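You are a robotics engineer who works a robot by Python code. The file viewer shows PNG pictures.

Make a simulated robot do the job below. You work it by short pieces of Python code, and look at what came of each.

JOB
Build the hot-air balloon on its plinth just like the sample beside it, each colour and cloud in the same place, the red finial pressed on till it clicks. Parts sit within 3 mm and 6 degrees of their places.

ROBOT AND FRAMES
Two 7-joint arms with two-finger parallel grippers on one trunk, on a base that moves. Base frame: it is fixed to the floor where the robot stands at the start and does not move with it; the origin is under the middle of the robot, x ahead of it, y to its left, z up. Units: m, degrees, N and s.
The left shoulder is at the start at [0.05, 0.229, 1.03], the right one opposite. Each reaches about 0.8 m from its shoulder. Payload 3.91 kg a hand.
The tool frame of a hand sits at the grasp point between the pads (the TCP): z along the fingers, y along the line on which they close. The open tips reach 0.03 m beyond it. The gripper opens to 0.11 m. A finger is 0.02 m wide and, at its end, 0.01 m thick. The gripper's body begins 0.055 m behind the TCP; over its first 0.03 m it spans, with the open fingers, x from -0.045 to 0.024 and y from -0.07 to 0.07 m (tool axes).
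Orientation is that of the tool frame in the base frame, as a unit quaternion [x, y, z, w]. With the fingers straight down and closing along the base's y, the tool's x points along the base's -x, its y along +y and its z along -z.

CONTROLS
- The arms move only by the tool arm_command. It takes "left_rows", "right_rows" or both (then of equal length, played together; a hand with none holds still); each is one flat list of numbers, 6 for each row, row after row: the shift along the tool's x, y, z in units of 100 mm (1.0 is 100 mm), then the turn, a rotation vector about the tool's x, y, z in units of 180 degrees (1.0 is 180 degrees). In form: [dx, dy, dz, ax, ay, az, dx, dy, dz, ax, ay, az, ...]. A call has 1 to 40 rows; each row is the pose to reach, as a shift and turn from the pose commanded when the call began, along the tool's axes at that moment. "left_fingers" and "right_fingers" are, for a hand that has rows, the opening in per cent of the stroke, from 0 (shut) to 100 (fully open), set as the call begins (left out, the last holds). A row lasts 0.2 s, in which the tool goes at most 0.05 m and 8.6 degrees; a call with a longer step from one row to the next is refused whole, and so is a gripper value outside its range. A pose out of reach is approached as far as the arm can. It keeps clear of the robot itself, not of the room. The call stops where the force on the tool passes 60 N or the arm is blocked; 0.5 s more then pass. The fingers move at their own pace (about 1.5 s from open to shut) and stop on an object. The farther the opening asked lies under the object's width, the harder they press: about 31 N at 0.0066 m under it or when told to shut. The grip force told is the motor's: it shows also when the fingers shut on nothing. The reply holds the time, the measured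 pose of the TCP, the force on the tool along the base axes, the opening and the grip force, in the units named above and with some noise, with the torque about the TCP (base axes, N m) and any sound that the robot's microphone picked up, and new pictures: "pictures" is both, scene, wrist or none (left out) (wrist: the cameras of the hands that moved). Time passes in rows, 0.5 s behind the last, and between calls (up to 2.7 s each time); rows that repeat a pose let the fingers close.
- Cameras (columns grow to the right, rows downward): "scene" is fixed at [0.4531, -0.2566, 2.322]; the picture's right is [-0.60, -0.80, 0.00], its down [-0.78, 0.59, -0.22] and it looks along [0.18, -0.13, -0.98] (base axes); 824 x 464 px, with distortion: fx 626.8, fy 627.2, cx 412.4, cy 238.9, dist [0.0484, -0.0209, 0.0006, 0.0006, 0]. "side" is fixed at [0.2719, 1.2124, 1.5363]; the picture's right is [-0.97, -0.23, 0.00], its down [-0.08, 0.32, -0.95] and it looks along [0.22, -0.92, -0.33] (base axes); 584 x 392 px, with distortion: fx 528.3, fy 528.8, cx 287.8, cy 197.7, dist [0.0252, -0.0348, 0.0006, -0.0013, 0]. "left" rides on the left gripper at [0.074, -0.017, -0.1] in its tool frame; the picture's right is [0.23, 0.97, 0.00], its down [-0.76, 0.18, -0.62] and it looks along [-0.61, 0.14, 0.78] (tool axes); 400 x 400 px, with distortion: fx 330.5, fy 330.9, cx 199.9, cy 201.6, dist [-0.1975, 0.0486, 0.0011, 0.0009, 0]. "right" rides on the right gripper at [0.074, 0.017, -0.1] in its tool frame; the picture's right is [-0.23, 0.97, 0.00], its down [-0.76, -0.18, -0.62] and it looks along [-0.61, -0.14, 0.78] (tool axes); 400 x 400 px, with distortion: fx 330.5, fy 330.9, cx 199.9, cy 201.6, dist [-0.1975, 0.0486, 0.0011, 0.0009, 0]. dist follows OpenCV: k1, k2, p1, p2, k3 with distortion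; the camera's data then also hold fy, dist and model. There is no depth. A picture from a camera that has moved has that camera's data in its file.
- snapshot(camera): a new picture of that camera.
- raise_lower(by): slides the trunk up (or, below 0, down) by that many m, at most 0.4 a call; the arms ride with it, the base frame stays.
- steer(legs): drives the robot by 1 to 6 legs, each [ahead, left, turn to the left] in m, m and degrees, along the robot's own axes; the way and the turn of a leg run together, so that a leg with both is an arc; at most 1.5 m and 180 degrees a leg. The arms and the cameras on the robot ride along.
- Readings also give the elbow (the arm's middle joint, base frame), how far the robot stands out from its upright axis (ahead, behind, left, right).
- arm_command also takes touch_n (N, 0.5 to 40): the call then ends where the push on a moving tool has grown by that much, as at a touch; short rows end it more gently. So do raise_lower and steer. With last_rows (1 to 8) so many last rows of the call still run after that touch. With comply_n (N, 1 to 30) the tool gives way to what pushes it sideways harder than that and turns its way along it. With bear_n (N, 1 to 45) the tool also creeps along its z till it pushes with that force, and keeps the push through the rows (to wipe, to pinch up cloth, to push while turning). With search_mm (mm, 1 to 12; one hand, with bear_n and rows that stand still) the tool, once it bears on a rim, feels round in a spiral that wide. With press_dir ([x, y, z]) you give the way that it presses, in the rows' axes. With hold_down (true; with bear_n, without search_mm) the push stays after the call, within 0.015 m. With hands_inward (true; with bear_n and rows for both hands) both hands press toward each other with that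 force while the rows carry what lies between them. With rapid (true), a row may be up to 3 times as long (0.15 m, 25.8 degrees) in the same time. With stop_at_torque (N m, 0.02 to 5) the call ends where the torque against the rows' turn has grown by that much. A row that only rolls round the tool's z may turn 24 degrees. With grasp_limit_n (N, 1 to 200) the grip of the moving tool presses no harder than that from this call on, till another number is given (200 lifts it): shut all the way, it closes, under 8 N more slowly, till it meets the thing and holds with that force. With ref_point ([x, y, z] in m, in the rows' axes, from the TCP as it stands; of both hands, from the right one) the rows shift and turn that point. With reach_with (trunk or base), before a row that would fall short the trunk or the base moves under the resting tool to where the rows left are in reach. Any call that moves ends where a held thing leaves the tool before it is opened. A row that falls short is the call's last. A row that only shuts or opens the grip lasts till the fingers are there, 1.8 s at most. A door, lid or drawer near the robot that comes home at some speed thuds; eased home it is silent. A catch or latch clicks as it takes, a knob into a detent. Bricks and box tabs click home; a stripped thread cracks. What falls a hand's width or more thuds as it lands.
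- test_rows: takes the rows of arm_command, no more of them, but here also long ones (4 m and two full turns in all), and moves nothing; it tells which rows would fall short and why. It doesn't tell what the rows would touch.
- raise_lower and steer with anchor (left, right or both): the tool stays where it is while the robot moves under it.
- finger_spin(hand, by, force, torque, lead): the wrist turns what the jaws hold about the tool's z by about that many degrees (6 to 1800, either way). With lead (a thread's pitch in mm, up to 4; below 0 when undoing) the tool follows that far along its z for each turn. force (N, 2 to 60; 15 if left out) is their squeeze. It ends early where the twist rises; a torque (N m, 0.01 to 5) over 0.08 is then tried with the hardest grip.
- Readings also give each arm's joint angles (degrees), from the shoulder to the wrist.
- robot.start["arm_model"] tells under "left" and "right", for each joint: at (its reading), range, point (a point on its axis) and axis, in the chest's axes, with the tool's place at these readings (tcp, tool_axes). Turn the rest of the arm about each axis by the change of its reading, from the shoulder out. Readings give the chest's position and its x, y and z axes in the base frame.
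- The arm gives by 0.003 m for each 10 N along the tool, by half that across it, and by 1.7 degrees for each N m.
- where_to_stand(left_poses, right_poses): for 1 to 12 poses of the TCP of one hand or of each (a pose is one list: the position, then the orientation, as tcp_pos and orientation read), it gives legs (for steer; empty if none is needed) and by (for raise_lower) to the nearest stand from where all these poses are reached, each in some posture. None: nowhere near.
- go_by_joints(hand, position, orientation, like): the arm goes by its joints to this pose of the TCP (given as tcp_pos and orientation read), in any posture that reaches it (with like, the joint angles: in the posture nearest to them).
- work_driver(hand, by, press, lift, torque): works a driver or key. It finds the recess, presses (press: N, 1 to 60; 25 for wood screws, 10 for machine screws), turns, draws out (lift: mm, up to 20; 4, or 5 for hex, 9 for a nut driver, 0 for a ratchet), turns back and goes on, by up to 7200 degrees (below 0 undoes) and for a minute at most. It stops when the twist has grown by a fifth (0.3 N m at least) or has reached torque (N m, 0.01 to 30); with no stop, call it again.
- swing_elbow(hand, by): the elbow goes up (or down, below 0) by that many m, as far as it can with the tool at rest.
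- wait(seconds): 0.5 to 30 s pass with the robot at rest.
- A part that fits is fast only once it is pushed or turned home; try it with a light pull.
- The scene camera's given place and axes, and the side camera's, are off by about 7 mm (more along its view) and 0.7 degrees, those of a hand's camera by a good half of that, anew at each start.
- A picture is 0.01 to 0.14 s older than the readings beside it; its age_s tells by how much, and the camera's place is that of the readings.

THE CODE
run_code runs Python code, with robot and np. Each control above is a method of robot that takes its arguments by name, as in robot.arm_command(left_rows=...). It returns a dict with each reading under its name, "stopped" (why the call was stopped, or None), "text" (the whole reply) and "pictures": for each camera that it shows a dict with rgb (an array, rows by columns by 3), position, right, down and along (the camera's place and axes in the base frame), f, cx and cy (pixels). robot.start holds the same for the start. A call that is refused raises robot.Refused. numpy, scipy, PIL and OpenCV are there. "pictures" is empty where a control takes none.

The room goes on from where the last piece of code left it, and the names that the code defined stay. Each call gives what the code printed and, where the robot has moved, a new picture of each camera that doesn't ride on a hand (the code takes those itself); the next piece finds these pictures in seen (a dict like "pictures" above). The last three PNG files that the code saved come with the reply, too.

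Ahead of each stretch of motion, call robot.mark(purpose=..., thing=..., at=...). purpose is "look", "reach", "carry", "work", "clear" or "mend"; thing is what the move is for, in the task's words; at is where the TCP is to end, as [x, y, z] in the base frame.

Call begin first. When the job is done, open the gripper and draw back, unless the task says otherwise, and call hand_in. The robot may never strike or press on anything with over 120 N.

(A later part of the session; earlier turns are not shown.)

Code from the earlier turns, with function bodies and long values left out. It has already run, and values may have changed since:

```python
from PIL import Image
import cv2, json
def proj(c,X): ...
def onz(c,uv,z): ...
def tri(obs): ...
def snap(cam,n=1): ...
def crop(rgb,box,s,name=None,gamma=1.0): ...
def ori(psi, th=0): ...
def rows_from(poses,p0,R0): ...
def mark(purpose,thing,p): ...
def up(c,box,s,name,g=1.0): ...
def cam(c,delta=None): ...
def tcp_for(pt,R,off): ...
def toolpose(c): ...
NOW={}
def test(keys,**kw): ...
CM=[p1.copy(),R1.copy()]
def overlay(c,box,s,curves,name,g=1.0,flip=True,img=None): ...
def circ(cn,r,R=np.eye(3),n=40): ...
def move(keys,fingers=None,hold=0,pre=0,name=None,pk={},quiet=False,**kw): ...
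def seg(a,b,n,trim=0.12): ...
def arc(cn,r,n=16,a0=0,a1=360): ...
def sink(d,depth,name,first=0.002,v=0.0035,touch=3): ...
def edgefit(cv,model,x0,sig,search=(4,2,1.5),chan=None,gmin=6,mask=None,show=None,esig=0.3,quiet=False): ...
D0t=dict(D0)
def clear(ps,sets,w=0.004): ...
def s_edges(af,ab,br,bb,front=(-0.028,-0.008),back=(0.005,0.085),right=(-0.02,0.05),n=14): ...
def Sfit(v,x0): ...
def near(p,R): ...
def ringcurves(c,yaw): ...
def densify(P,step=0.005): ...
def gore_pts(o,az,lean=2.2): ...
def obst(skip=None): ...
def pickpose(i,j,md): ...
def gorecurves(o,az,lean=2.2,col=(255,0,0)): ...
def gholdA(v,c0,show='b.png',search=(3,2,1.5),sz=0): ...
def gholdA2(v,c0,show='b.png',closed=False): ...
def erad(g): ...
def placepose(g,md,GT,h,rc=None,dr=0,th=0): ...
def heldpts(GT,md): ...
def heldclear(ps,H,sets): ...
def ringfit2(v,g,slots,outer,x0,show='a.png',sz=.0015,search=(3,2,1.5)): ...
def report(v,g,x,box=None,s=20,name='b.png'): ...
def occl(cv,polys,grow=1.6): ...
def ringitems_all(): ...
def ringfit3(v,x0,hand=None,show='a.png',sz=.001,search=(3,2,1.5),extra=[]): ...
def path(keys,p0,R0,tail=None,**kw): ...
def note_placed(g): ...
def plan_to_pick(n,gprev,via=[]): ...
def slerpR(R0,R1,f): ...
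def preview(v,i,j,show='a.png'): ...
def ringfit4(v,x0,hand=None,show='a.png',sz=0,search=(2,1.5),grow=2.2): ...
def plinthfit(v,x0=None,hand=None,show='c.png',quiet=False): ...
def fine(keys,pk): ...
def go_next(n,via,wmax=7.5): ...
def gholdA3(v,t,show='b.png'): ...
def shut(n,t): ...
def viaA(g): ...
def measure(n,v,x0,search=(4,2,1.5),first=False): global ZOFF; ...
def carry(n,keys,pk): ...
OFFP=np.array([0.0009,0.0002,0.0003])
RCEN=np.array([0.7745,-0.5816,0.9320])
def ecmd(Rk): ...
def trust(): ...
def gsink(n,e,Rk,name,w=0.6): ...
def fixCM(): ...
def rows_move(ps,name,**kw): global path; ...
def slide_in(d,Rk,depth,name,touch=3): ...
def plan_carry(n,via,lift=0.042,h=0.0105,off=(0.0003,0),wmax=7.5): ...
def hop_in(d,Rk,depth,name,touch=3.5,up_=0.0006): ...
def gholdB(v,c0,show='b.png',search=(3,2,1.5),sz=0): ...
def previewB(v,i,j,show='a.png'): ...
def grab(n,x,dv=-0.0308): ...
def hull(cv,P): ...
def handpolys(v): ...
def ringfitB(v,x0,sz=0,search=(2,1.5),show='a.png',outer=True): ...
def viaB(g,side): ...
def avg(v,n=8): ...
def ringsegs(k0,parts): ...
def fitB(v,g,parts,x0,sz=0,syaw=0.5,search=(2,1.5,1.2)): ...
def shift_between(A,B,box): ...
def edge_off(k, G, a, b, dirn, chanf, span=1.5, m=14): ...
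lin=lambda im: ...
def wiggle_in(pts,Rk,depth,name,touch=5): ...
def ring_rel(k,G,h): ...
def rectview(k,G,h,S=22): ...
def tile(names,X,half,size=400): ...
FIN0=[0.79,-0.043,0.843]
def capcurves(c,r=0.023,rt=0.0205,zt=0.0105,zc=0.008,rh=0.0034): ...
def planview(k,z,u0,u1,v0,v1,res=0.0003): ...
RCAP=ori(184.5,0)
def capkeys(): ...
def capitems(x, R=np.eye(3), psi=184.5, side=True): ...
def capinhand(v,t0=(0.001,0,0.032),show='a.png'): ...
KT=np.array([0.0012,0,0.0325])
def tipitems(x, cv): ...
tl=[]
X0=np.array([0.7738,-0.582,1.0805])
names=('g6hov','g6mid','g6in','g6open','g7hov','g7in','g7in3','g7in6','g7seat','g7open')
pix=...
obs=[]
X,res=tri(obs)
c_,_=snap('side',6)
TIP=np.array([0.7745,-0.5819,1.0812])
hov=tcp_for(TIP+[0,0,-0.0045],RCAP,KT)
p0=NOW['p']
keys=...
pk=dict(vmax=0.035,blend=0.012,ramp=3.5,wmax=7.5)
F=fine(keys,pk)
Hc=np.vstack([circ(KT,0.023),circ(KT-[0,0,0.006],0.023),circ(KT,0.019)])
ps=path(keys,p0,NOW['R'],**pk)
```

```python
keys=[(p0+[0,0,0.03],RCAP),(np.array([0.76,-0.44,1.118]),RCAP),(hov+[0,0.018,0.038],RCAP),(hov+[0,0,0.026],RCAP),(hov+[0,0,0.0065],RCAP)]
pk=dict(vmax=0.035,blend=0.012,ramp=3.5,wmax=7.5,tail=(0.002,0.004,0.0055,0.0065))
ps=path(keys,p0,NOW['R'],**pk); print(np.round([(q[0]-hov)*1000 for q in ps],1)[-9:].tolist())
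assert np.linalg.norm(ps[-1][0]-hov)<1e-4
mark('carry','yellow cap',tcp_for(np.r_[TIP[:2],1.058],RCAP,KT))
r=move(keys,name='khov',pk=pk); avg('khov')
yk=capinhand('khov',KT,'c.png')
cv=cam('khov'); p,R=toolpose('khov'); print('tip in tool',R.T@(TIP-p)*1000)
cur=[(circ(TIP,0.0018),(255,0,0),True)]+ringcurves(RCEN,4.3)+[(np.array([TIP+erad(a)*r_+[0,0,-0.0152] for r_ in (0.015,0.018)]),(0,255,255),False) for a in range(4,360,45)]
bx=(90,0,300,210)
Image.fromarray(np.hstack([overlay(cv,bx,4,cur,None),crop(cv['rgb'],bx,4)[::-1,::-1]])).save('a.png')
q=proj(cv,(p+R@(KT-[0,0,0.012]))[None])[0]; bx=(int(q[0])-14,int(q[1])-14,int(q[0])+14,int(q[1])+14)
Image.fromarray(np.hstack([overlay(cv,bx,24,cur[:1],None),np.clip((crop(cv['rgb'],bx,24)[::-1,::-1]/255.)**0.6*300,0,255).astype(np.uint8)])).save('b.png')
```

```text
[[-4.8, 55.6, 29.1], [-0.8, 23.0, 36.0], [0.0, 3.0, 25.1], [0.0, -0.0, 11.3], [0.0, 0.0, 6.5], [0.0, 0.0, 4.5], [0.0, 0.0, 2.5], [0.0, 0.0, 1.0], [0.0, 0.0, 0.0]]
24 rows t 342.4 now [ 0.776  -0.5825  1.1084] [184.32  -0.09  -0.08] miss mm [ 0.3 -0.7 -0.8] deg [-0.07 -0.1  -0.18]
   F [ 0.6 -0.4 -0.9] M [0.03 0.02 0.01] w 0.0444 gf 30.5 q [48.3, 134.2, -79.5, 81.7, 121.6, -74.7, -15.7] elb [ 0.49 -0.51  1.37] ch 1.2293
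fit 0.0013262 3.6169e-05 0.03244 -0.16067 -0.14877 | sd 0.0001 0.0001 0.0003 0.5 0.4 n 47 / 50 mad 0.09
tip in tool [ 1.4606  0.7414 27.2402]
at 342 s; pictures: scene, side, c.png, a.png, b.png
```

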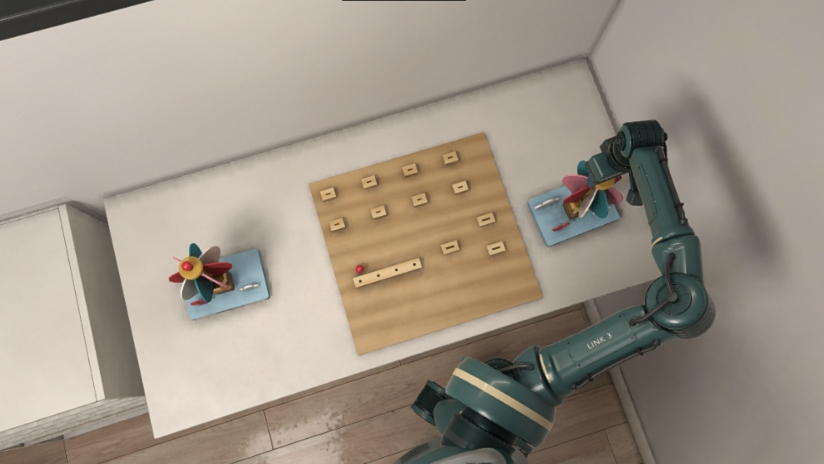

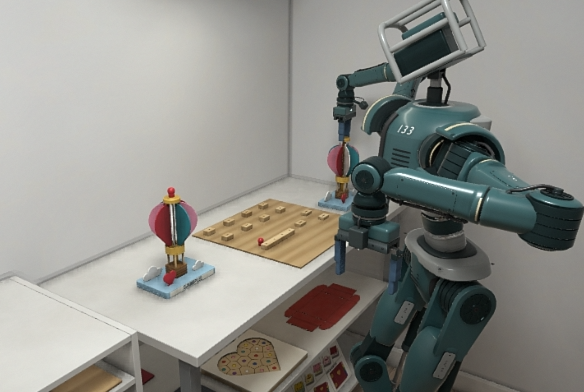

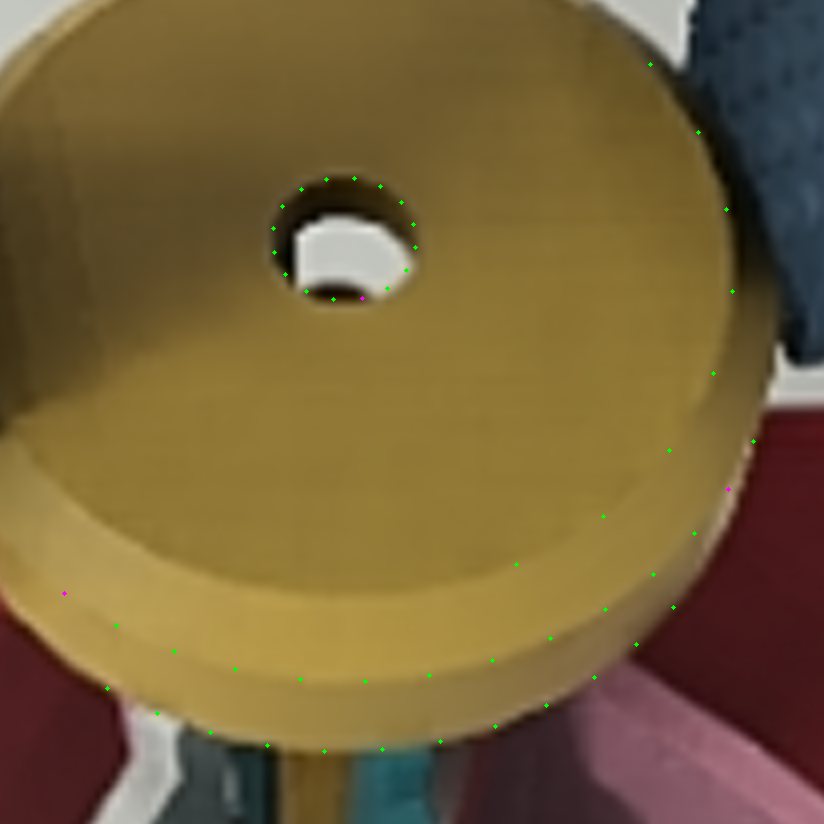

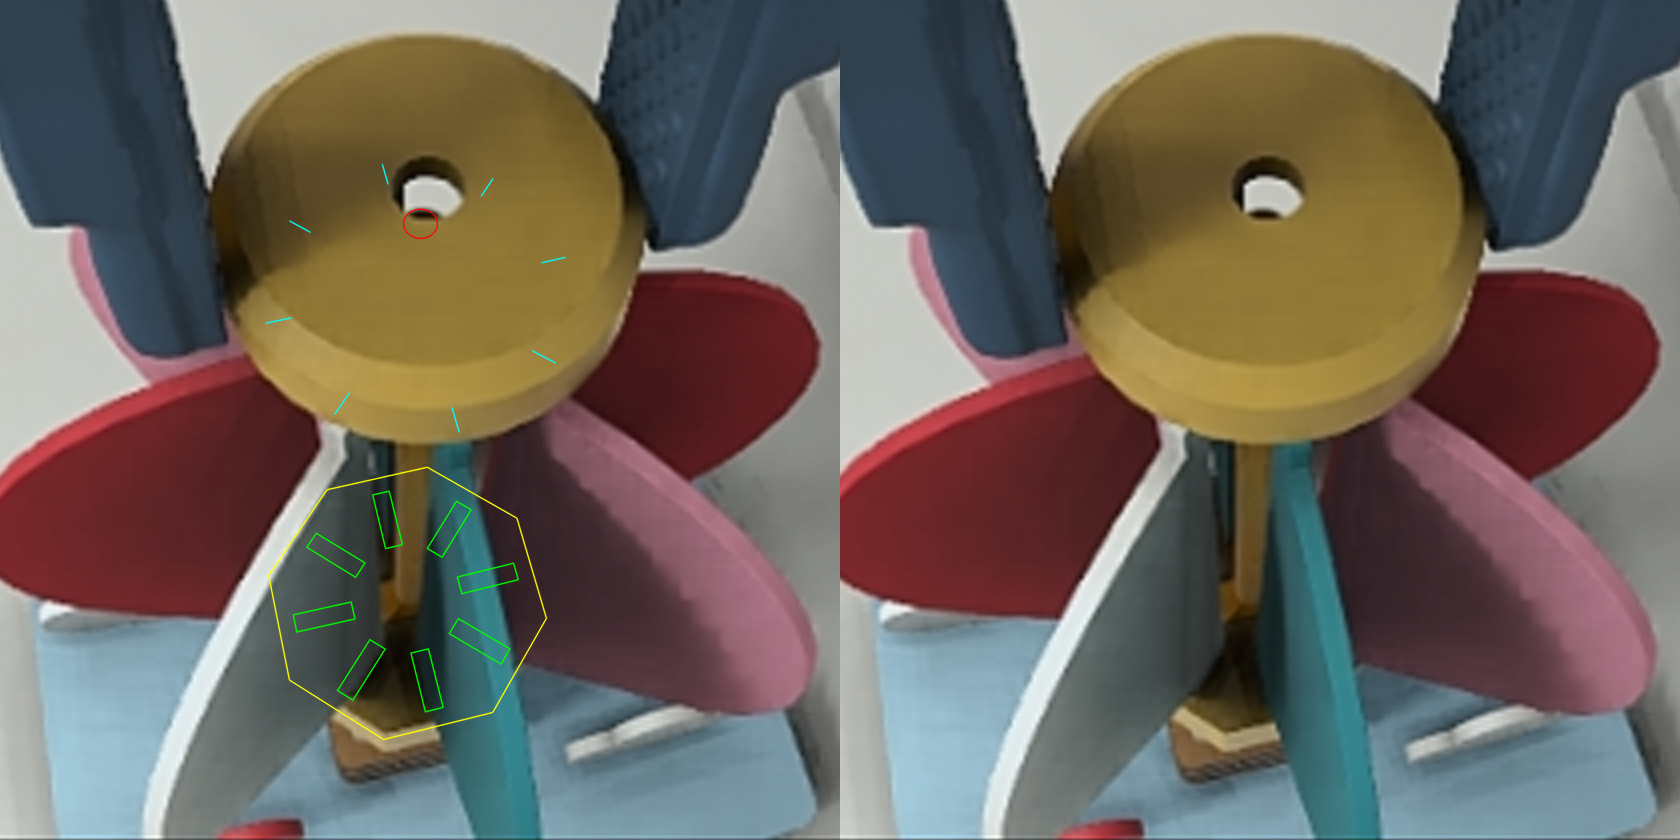

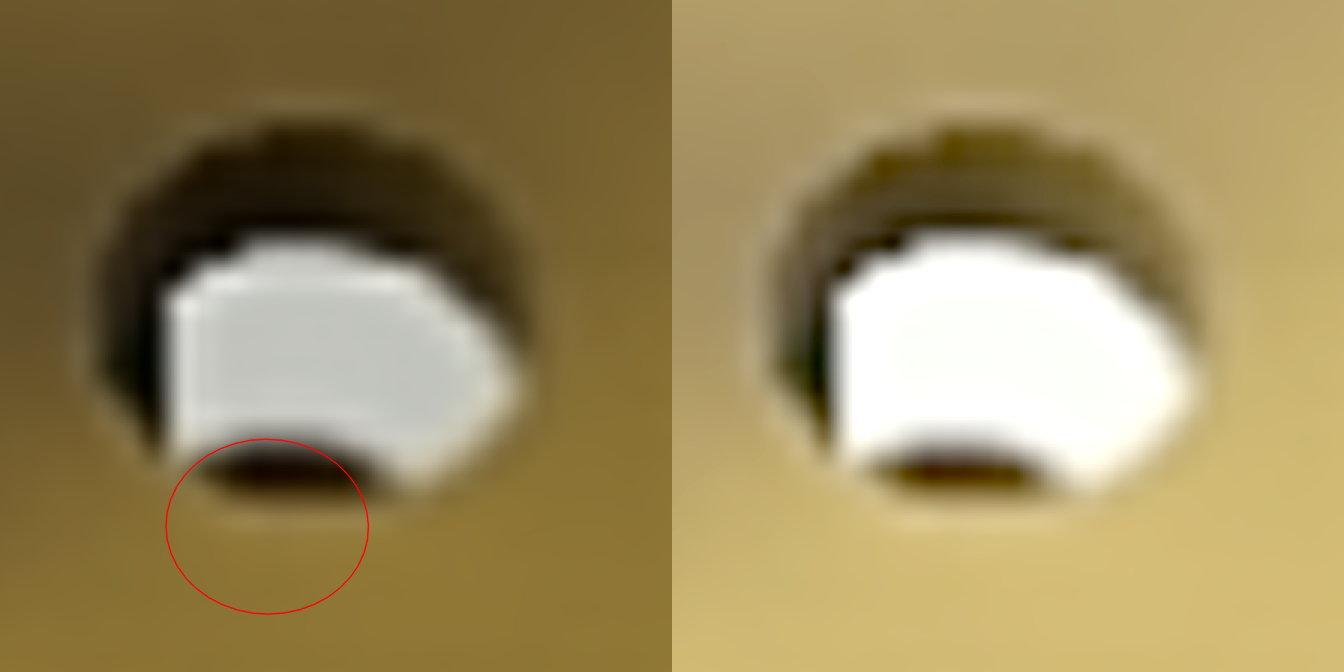

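```python
d=NOW['R']@np.array([0.0003,0.0002,0])
r=sink(d,0.0205,'kin',first=0.002,v=0.0022,touch=4)
if r['stopped']: fixCM()
v='kin'; avg(v); p,R=toolpose(v); print('cap underside z',(p+R@KT)[2],(CM[0]+OFFP+CM[1]@KT)[2])
yk=capinhand(v,KT,'c.png')
up(cam(v),(60,0,330,230),4,'a.png')
c_,_=snap('side',6); Image.fromarray(np.hstack([crop(c_['rgb'],(140,180,210,300),7),crop(c_['rgb'],(310,110,380,230),7)]).astype(np.uint8)).save('b.png')
```

```text
11 rows t 345.1 now [ 0.7765 -0.5818  1.0905] [184.3   -0.15  -0.05] miss mm [0.8 0.5 2.6] deg [ 0.04 -0.06 -0.02]
   F [ 0.8 -0.7  0.6] M [-0.03 -0.02  0.02] w 0.0444 gf 31.0 q [49.4, 133.2, -81.9, 82.5, 120.8, -72.4, -15.3] elb [ 0.49 -0.51  1.36] ch 1.2292
    ["stopped in row 11 (right hand): the force on the tool changed by as much as was asked; the commanded pose now lies on the row's line, as far along as the tool got"]
cap underside z 1.0580063777522044 1.05876668012111
fit 0.0012212 -0.00013707 0.032946 0.39657 -0.52652 | sd 0.0002 0.0002 0.0004 0.6 0.4 n 44 / 50 mad 0.11
at 345 s; pictures: scene, side, c.png, a.png, b.png
```

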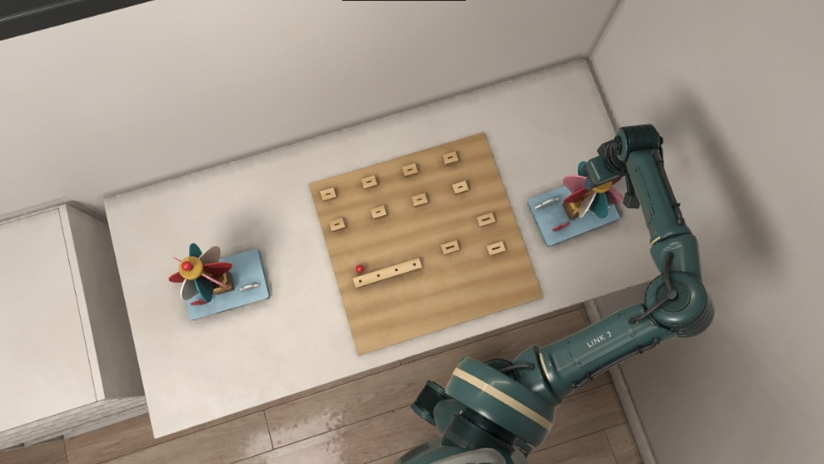

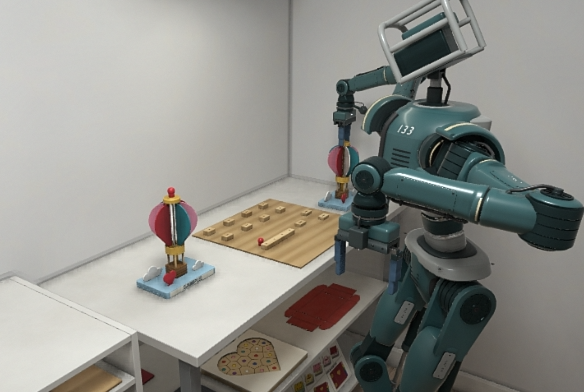

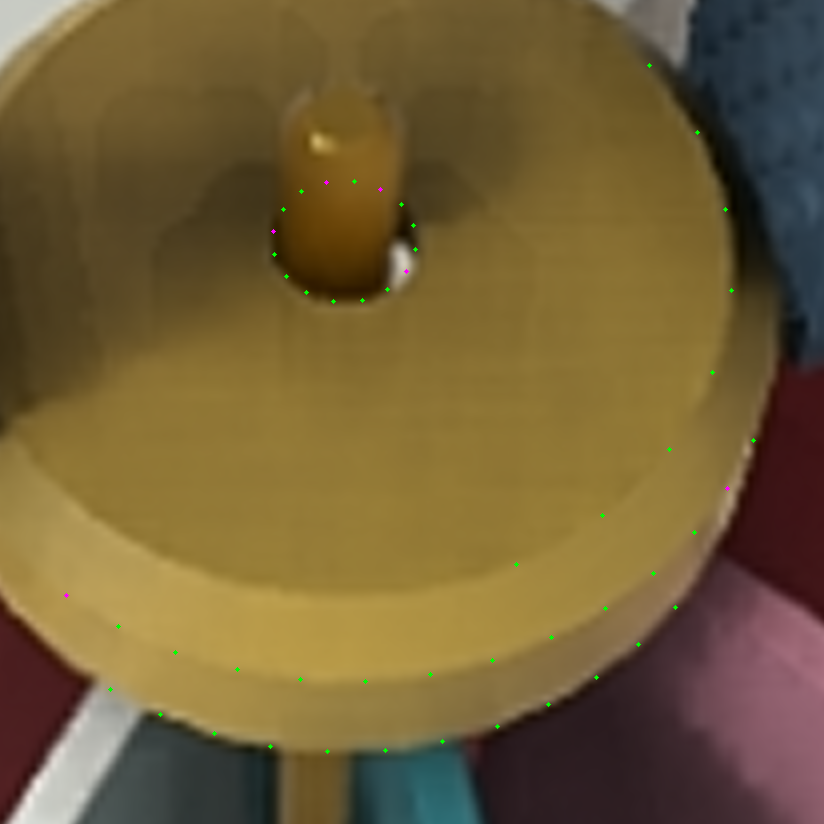

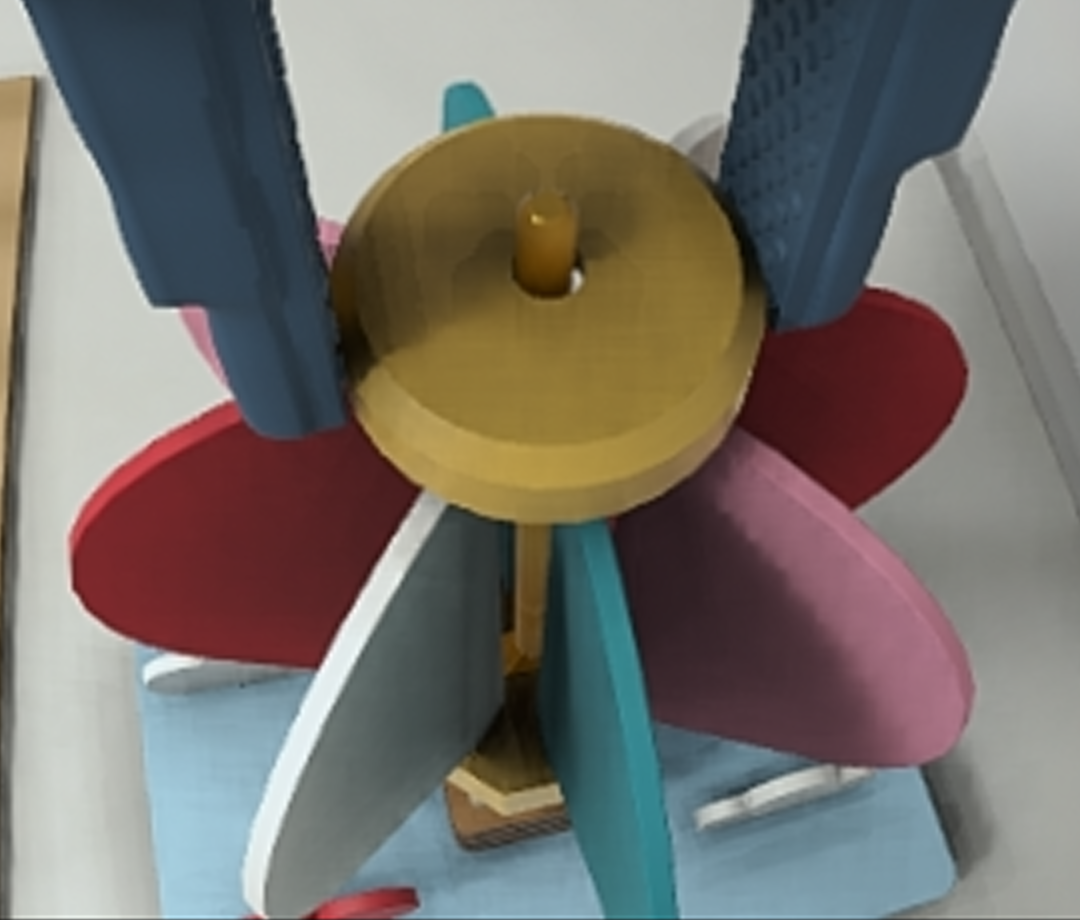

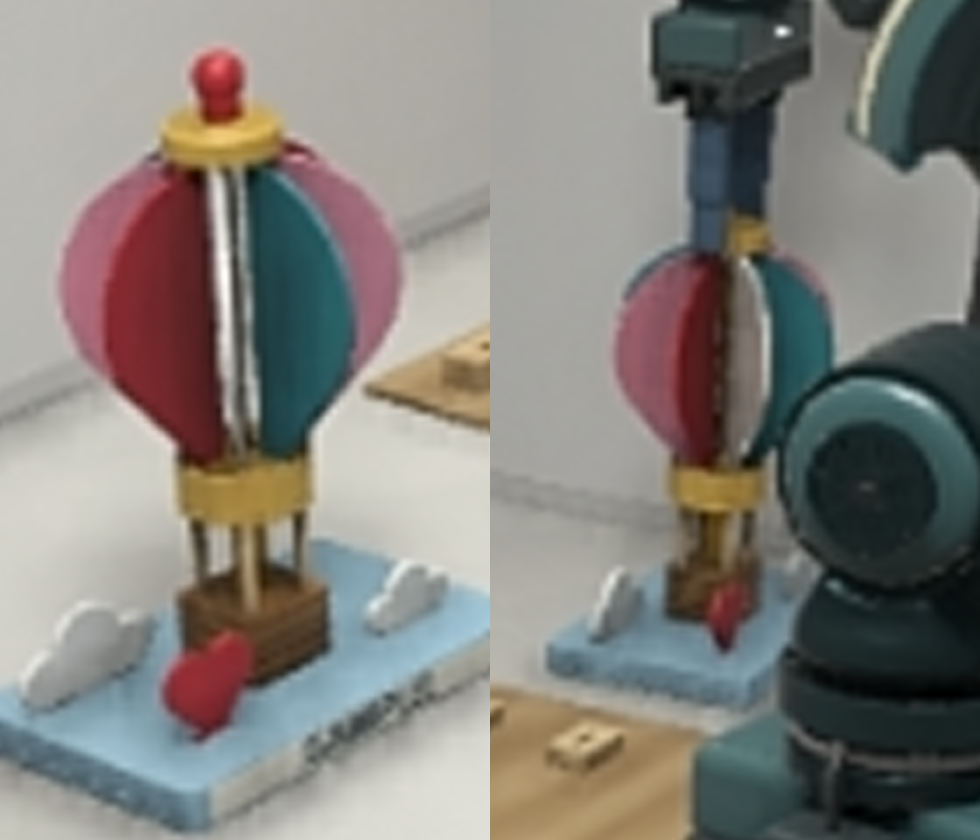

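```python
def sphere_sil(cv,c,r,n=24,a0=0,a1=360):
    d=np.array(c)-cv['position']; L=np.linalg.norm(d); d=d/L; e1=np.cross(d,[0,0,1.]); e1/=np.linalg.norm(e1); e2=np.cross(e1,d)  # e2 points up
    a=np.radians(np.linspace(a0,a1,n,endpoint=(a1-a0)<360)); cc=np.array(c)-d*r*r/L; rr=r*np.sqrt(1-(r/L)**2)
    return cc+rr*(np.cos(a)[:,None]*e1+np.sin(a)[:,None]*e2),-np.sin(a)[:,None]*e1+np.cos(a)[:,None]*e2
red=lambda im:im[...,0]-1.3*im[...,1]
obs=[]
for k in ('d3at','d2at','g4at','g6at','g6pre','g4pre'):
    cv=cam(k); x=edgefit(cv,lambda x:[(*sphere_sil(cv,x[:3],x[3],20,-30,210),0)],[0.789,-0.0435,0.846,0.0103],[.003,.003,0,.001],search=(5,2.5,1.5),gmin=4,chan=red)
    obs.append((cv,proj(cv,x[None,:3])[0]))
X,res=tri(obs); print(X,res)
def fincurves(c,cv,rb=0.0103,zb=0.0195,rs=0.0077):
    c=np.array(c); return [(sphere_sil(cv,c+[0,0,zb],rb,40)[0],(0,255,0),True),(circ(c,rs),(0,0,255),True)]
o=[]
for k in ('d2at','g4at','g6at'):
    c_=cam(k); q=proj(c_,np.array([FIN0]))[0]; hw=int(0.025*330/np.linalg.norm(FIN0-c_['position'])); bx=(int(q[0])-hw,int(q[1])-hw,int(q[0])+hw,int(q[1])+hw)
    o.append(cv2.resize(overlay(c_,bx,max(3,300//hw),fincurves([X[0],X[1],0.8266],c_,zb=X[2]-0.8266),None),(560,560)))
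Image.fromarray(np.hstack(o)).save('a.png')
```

```text
fit 0.78399 -0.046301 0.846 0.009627 | sd 0.0001 8e-05 0 5e-05 n 20 / 20 mad 0.15
fit 0.78472 -0.044621 0.846 0.0095018 | sd 0.0001 6e-05 0 6e-05 n 20 / 20 mad 0.09
fit 0.78743 -0.045274 0.846 0.0096365 | sd 0.0001 0.0002 0 9e-05 n 20 / 20 mad 0.14
fit 0.78958 -0.043536 0.846 0.0095186 | sd 0.0001 0.0001 0 7e-05 n 20 / 20 mad 0.12
fit 0.78915 -0.043196 0.846 0.0093873 | sd 0.0001 9e-05 0 8e-05 n 20 / 20 mad 0.08
fit 0.78768 -0.045104 0.846 0.0096366 | sd 0.0001 0.0002 0 0.0001 n 20 / 20 mad 0.15
[ 0.7872 -0.0441  0.8435] [array([1.6, 0.6]), array([ 0.4, -0. ]), array([-1. , -0.9]), array([-0.9,  0.1]), array([-0.6,  0.6]), array([-0.4, -0.6])]
at 345 s; pictures: a.png
```

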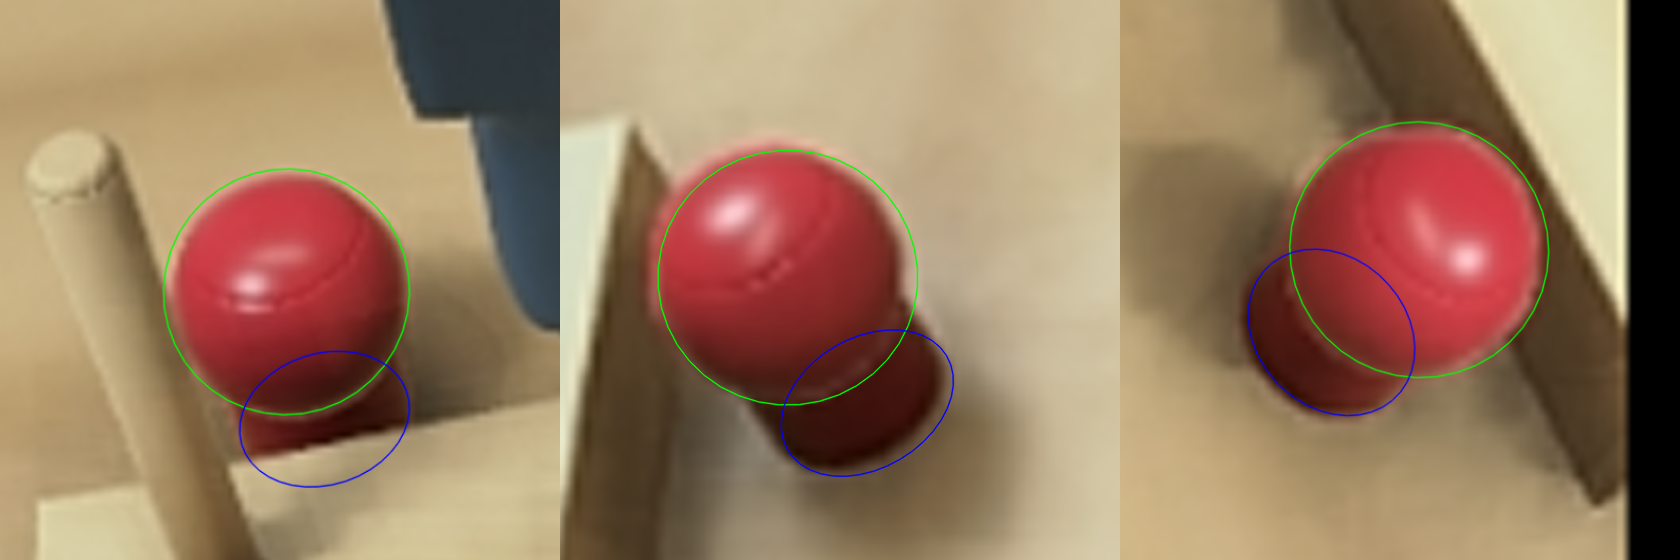

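```python
FINB=np.array([0.7872,-0.0441,0.8435]); RF=ori(181,0); trust()
def finkeys():
    p0,R0=NOW['p'],NOW['R']; pre=np.r_[FINB[:2],0.918]
    return [(np.r_[p0[:2],1.134],R0),(np.array([0.778,-0.44,1.125]),R0),(pre+[0,-0.04,0.06],RF),(pre+[0,0,0.018],RF),(pre,RF)]
keys=finkeys(); pk=dict(vmax=0.042,blend=0.014,ramp=3,wmax=7.5)
CAPP=np.vstack([circ(np.r_[TIP[:2],z],r_) for z,r_ in ((1.058,0.023),(1.067,0.023),(1.070,0.02),(1.070,0.012))])
F=fine(keys,pk); ob=obst(); ob['cap']=CAPP; clear(F,ob,0.058); clear(F[12:],ob,0.058)
ps=path(keys,NOW['p'],NOW['R'],**pk); print(np.round([(q[0]-NOW['p'])*1000 for q in ps],1)[:5].tolist())
pg=np.r_[FINB[:2],0.8645]
ok='every row' in robot.test_rows(right_rows=rows_from(ps+[(pg,RF)],NOW['p'],NOW['R']))['text']; print(ok,len(ps))
if ok:
    mark('clear','yellow cap',keys[0][0])
    r=move([],fingers=53,pre=1,name='kopen'); avg('kopen'); up(cam('kopen'),(60,0,330,230),4,'c.png')
    trust(); keys=finkeys()
    mark('reach','red finial',pg)
    r=move(keys,name='fpre',pk=pk); avg('fpre'); cv=cam('fpre')
    xf=edgefit(cv,lambda x:[(*sphere_sil(cv,x[:3],x[3],20,-30,210),0)],np.r_[FINB,0.0096],[.003,.003,0,.001],search=(5,2.5,1.5),gmin=4,chan=red,show=('b.png',None))
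    p,R=toolpose('fpre'); print(R.T@(xf[:3]-p)*1000); up(cv,(60,0,340,260),3,'a.png')
```

```text
{'mast': (np.float64(21.5), 'fing', 17), 'ring': (np.float64(129.0), 'fing', 0), 'placed': (np.float64(7.3), 'fing', 2), 'cap': (np.float64(5.8), 'fing', 0), 'wall v': np.float64(-0.6433)}
{'mast': (np.float64(21.5), 'fing', 5), 'ring': (np.float64(161.4), 'fing', 0), 'placed': (np.float64(28.4), 'fing', 0), 'cap': (np.float64(23.7), 'fing', 0), 'wall v': np.float64(-0.6341)}
[[-0.0, 0.0, 6.6], [-0.0, 0.0, 26.6], [0.4, 23.0, 41.3], [1.2, 62.7, 38.7], [1.9, 102.5, 36.2]]
True 19
1 rows t 345.7 now [ 0.7764 -0.5818  1.0904] [184.31  -0.14  -0.05] miss mm [ 1.1 -0.2 -0.9] deg [-0.04 -0.14 -0.19]
   F [-1.1  0.1 -0.2] M [-0.07 -0.01  0.01] w 0.0586 gf 0.1 q [49.4, 133.2, -81.9, 82.5, 120.8, -72.3, -15.3] elb [ 0.49 -0.51  1.36] ch 1.2292
19 rows t 350.2 now [ 0.7891 -0.0434  0.9153] [180.92  -0.03  -0.07] miss mm [ 1.9  0.7 -2.7] deg [-0.07 -0.03 -0.08]
   F [ 1.1 -0.4 -0.5] M [ 0.    0.   -0.01] w 0.0586 gf 0.0 q [-63.8, 133.0, 27.6, 102.0, 102.8, -46.2, 81.6] elb [ 0.74 -0.26  1.31] ch 1.2291
fit 0.78754 -0.04336 0.8435 0.0096075 | sd 8e-05 5e-05 0 5e-05 n 20 / 20 mad 0.06
[ 1.5486  0.1363 71.7629]
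at 350 s; pictures: scene, side, c.png, b.png, a.png
```

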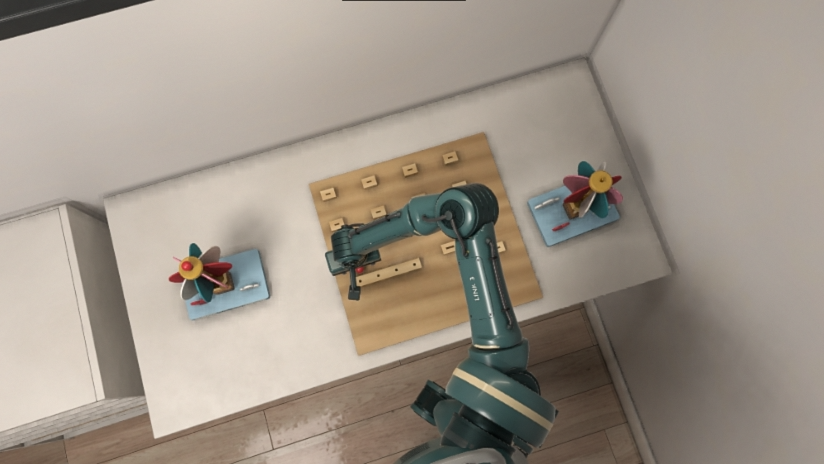

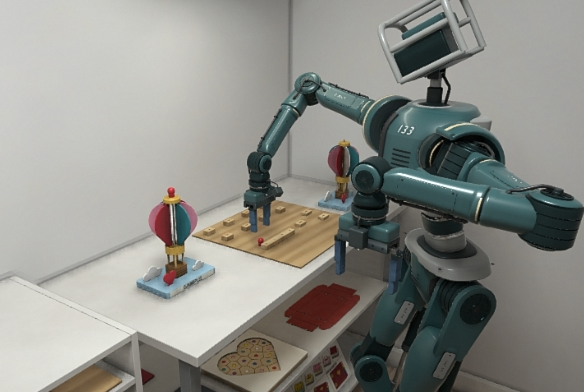

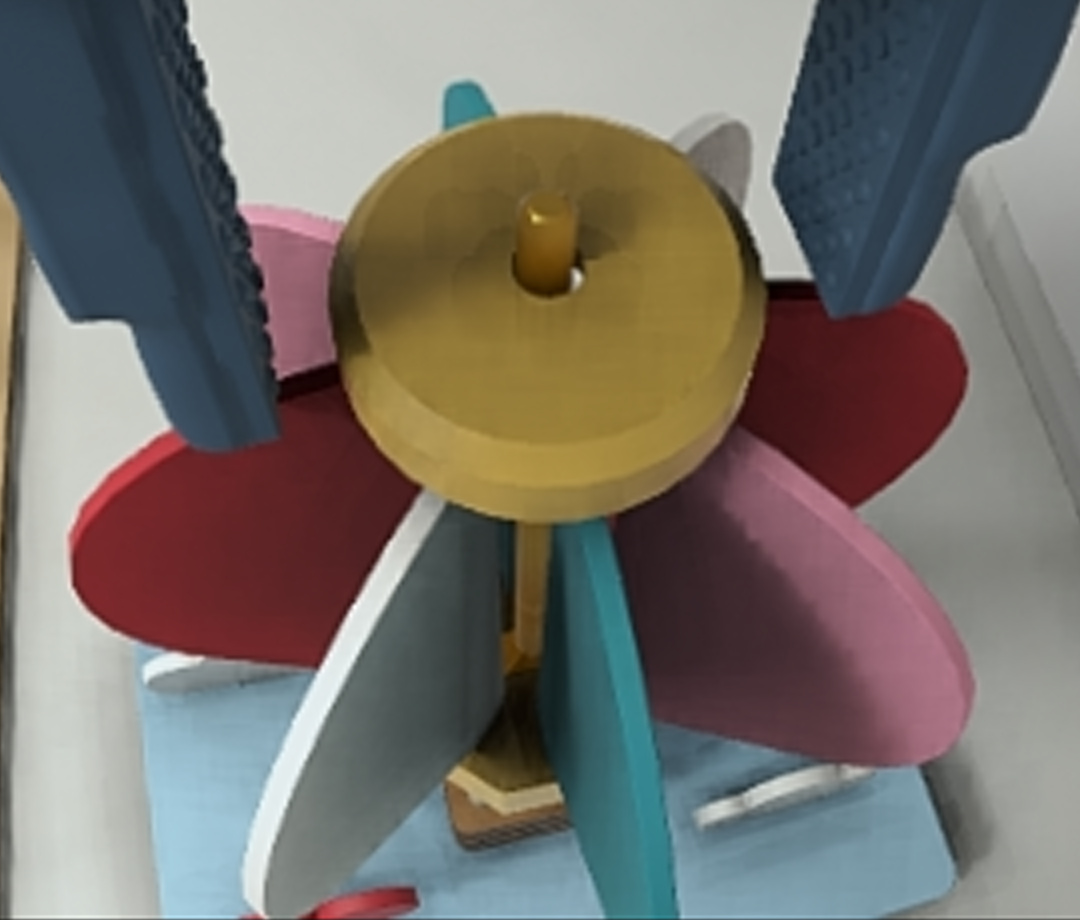

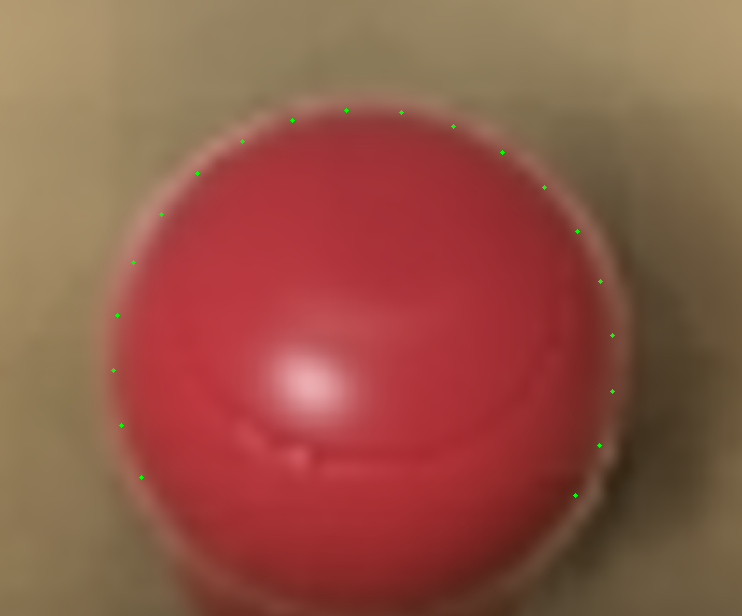

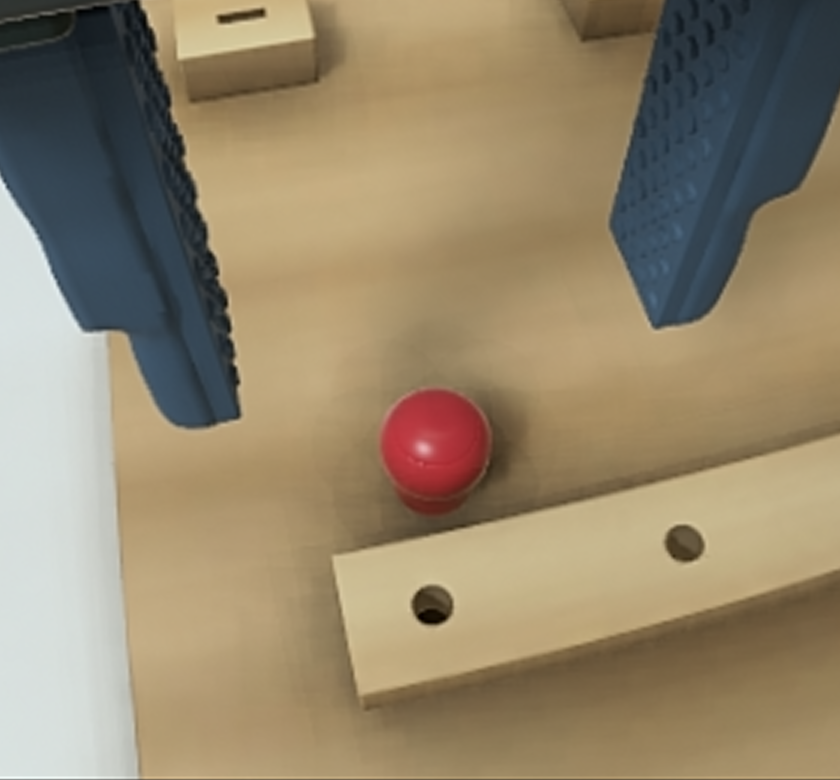

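```python
pg=np.array([0.7882,-0.0434,0.8640])
r=move([(pg+[0,0,0.034],RF),(pg,RF)],fingers=29,name='fat',pk=dict(vmax=0.006,ramp=1.5,blend=0.008),touch_n=2.5); avg('fat'); cv=cam('fat')
xf=edgefit(cv,lambda x:[(*sphere_sil(cv,x[:3],x[3],20,-30,210),0)],np.r_[xf[:3],0.0096],[.003,.003,0.003,0],search=(6,2.5,1.5),gmin=4,chan=red,show=('b.png',None))
p,R=toolpose('fat'); tf=R.T@(xf[:3]-p); print(tf*1000); up(cv,(110,40,290,220),5,'a.png')
```

```text
10 rows t 353.2 now [ 0.7868 -0.0453  0.8683] [180.89   0.02  -0.07] miss mm [-1.4 -1.9  4.3] deg [-0.07  0.02 -0.11]
   F [-0.   0.3  0.1] M [ 0.05 -0.01  0.  ] w 0.0313 gf 0.0 q [-66.6, 146.5, 13.8, 98.0, 116.1, -28.8, 76.4] elb [ 0.74 -0.19  1.32] ch 1.2293
fit 0.78661 -0.043992 0.84401 0.0096 | sd 0.0004 0.0001 0.0006 0 n 20 / 20 mad 0.14
[ 0.2041  1.2946 24.2902]
at 353 s; pictures: scene, side, b.png, a.png
```

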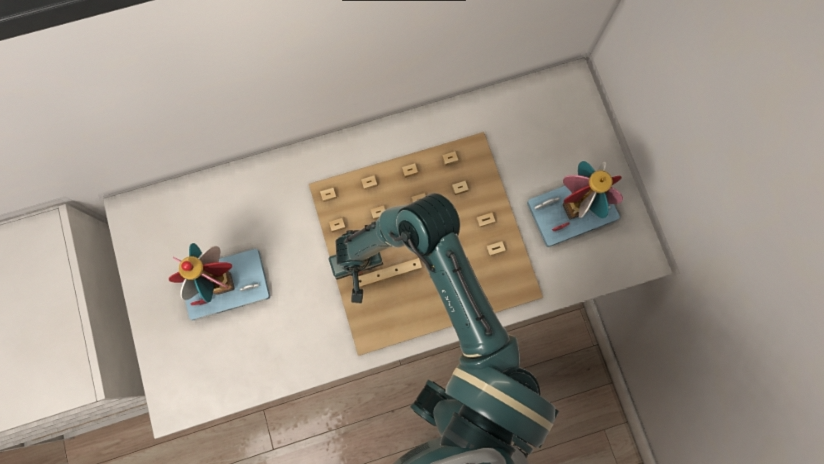

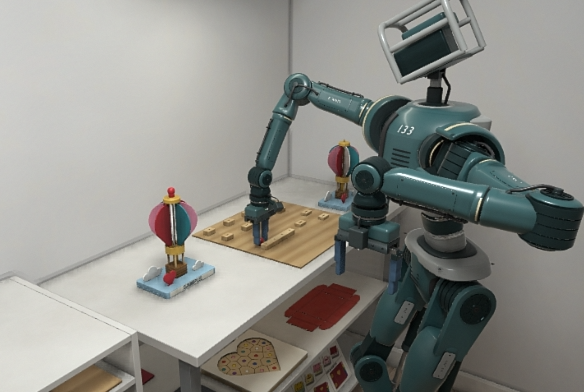

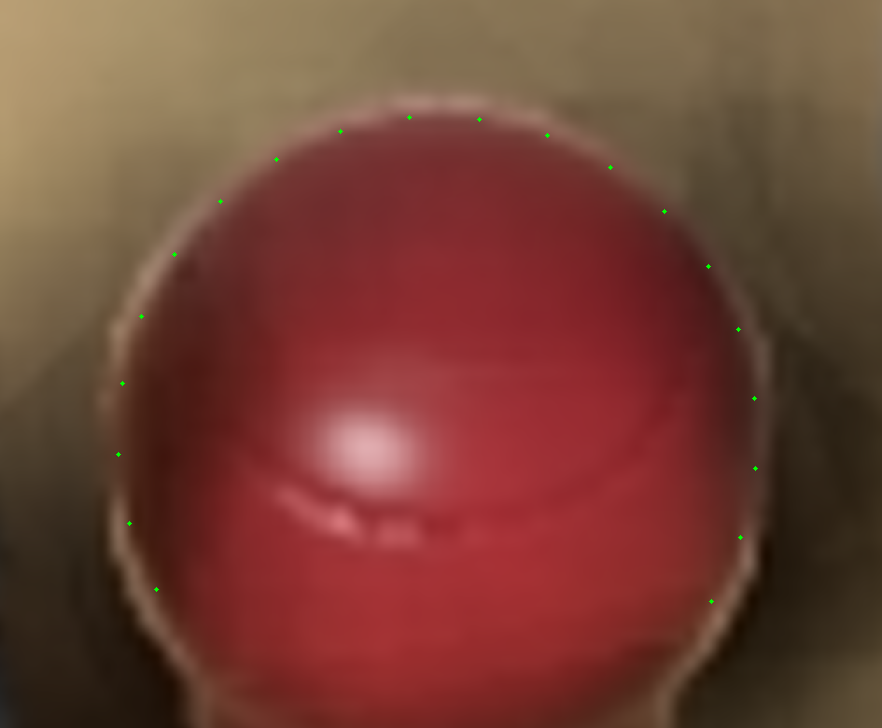

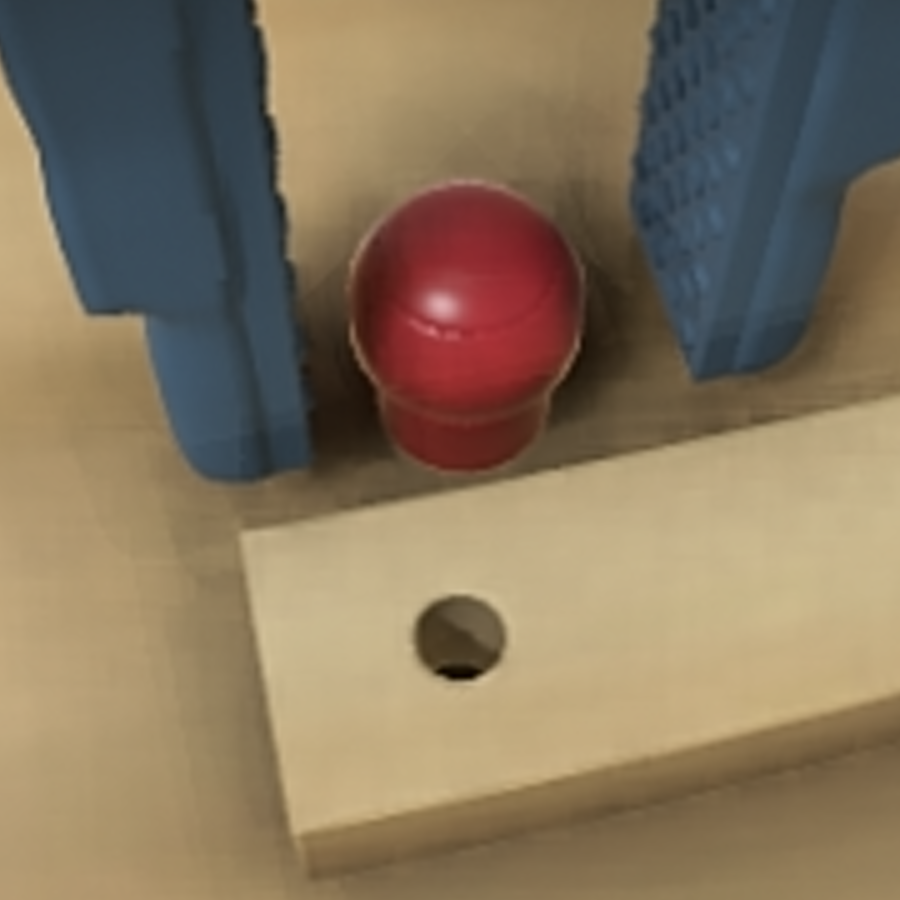

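```python
r=move([(NOW['p']+NOW['R']@[0,0.0011,0.0033],NOW['R'])],fingers=23,name='fat2',pk=dict(vmax=0.002,ramp=1.0),touch_n=2.5); avg('fat2'); cv=cam('fat2')
xf=edgefit(cv,lambda x:[(*sphere_sil(cv,x[:3],x[3],20,-30,210),0)],np.r_[xf[:3],0.0096],[.003,.003,0.003,0],search=(6,2.5,1.5),gmin=4,chan=red,show=('b.png',None))
p,R=toolpose('fat2'); tf=R.T@(xf[:3]-p); print(tf*1000); up(cv,(110,40,290,220),5,'a.png')
```

```text
3 rows t 353.8 now [ 0.7868 -0.0453  0.8683] [180.89   0.02  -0.07] miss mm [ 0.  -1.1  3.3] deg [ 0.  0. -0.]
   F [-0.8 -0.3 -1.4] M [0.01 0.01 0.  ] w 0.0254 gf 0.1 q [-66.6, 146.5, 13.8, 98.0, 116.1, -28.8, 76.4] elb [ 0.74 -0.19  1.32] ch 1.2293
    ['right hand out of reach, approached as far as the arm can: row 2 (row 2: joint 1, 2 at its end (1 is at the shoulder); short by 0.004 m and 0.0 degrees)']
fit 0.7864 -0.043885 0.84438 0.0096 | sd 0.0004 0.0001 0.0006 0 n 20 / 20 mad 0.1
[ 0.4116  1.403  23.9211]
at 354 s; pictures: scene, side, b.png, a.png
```

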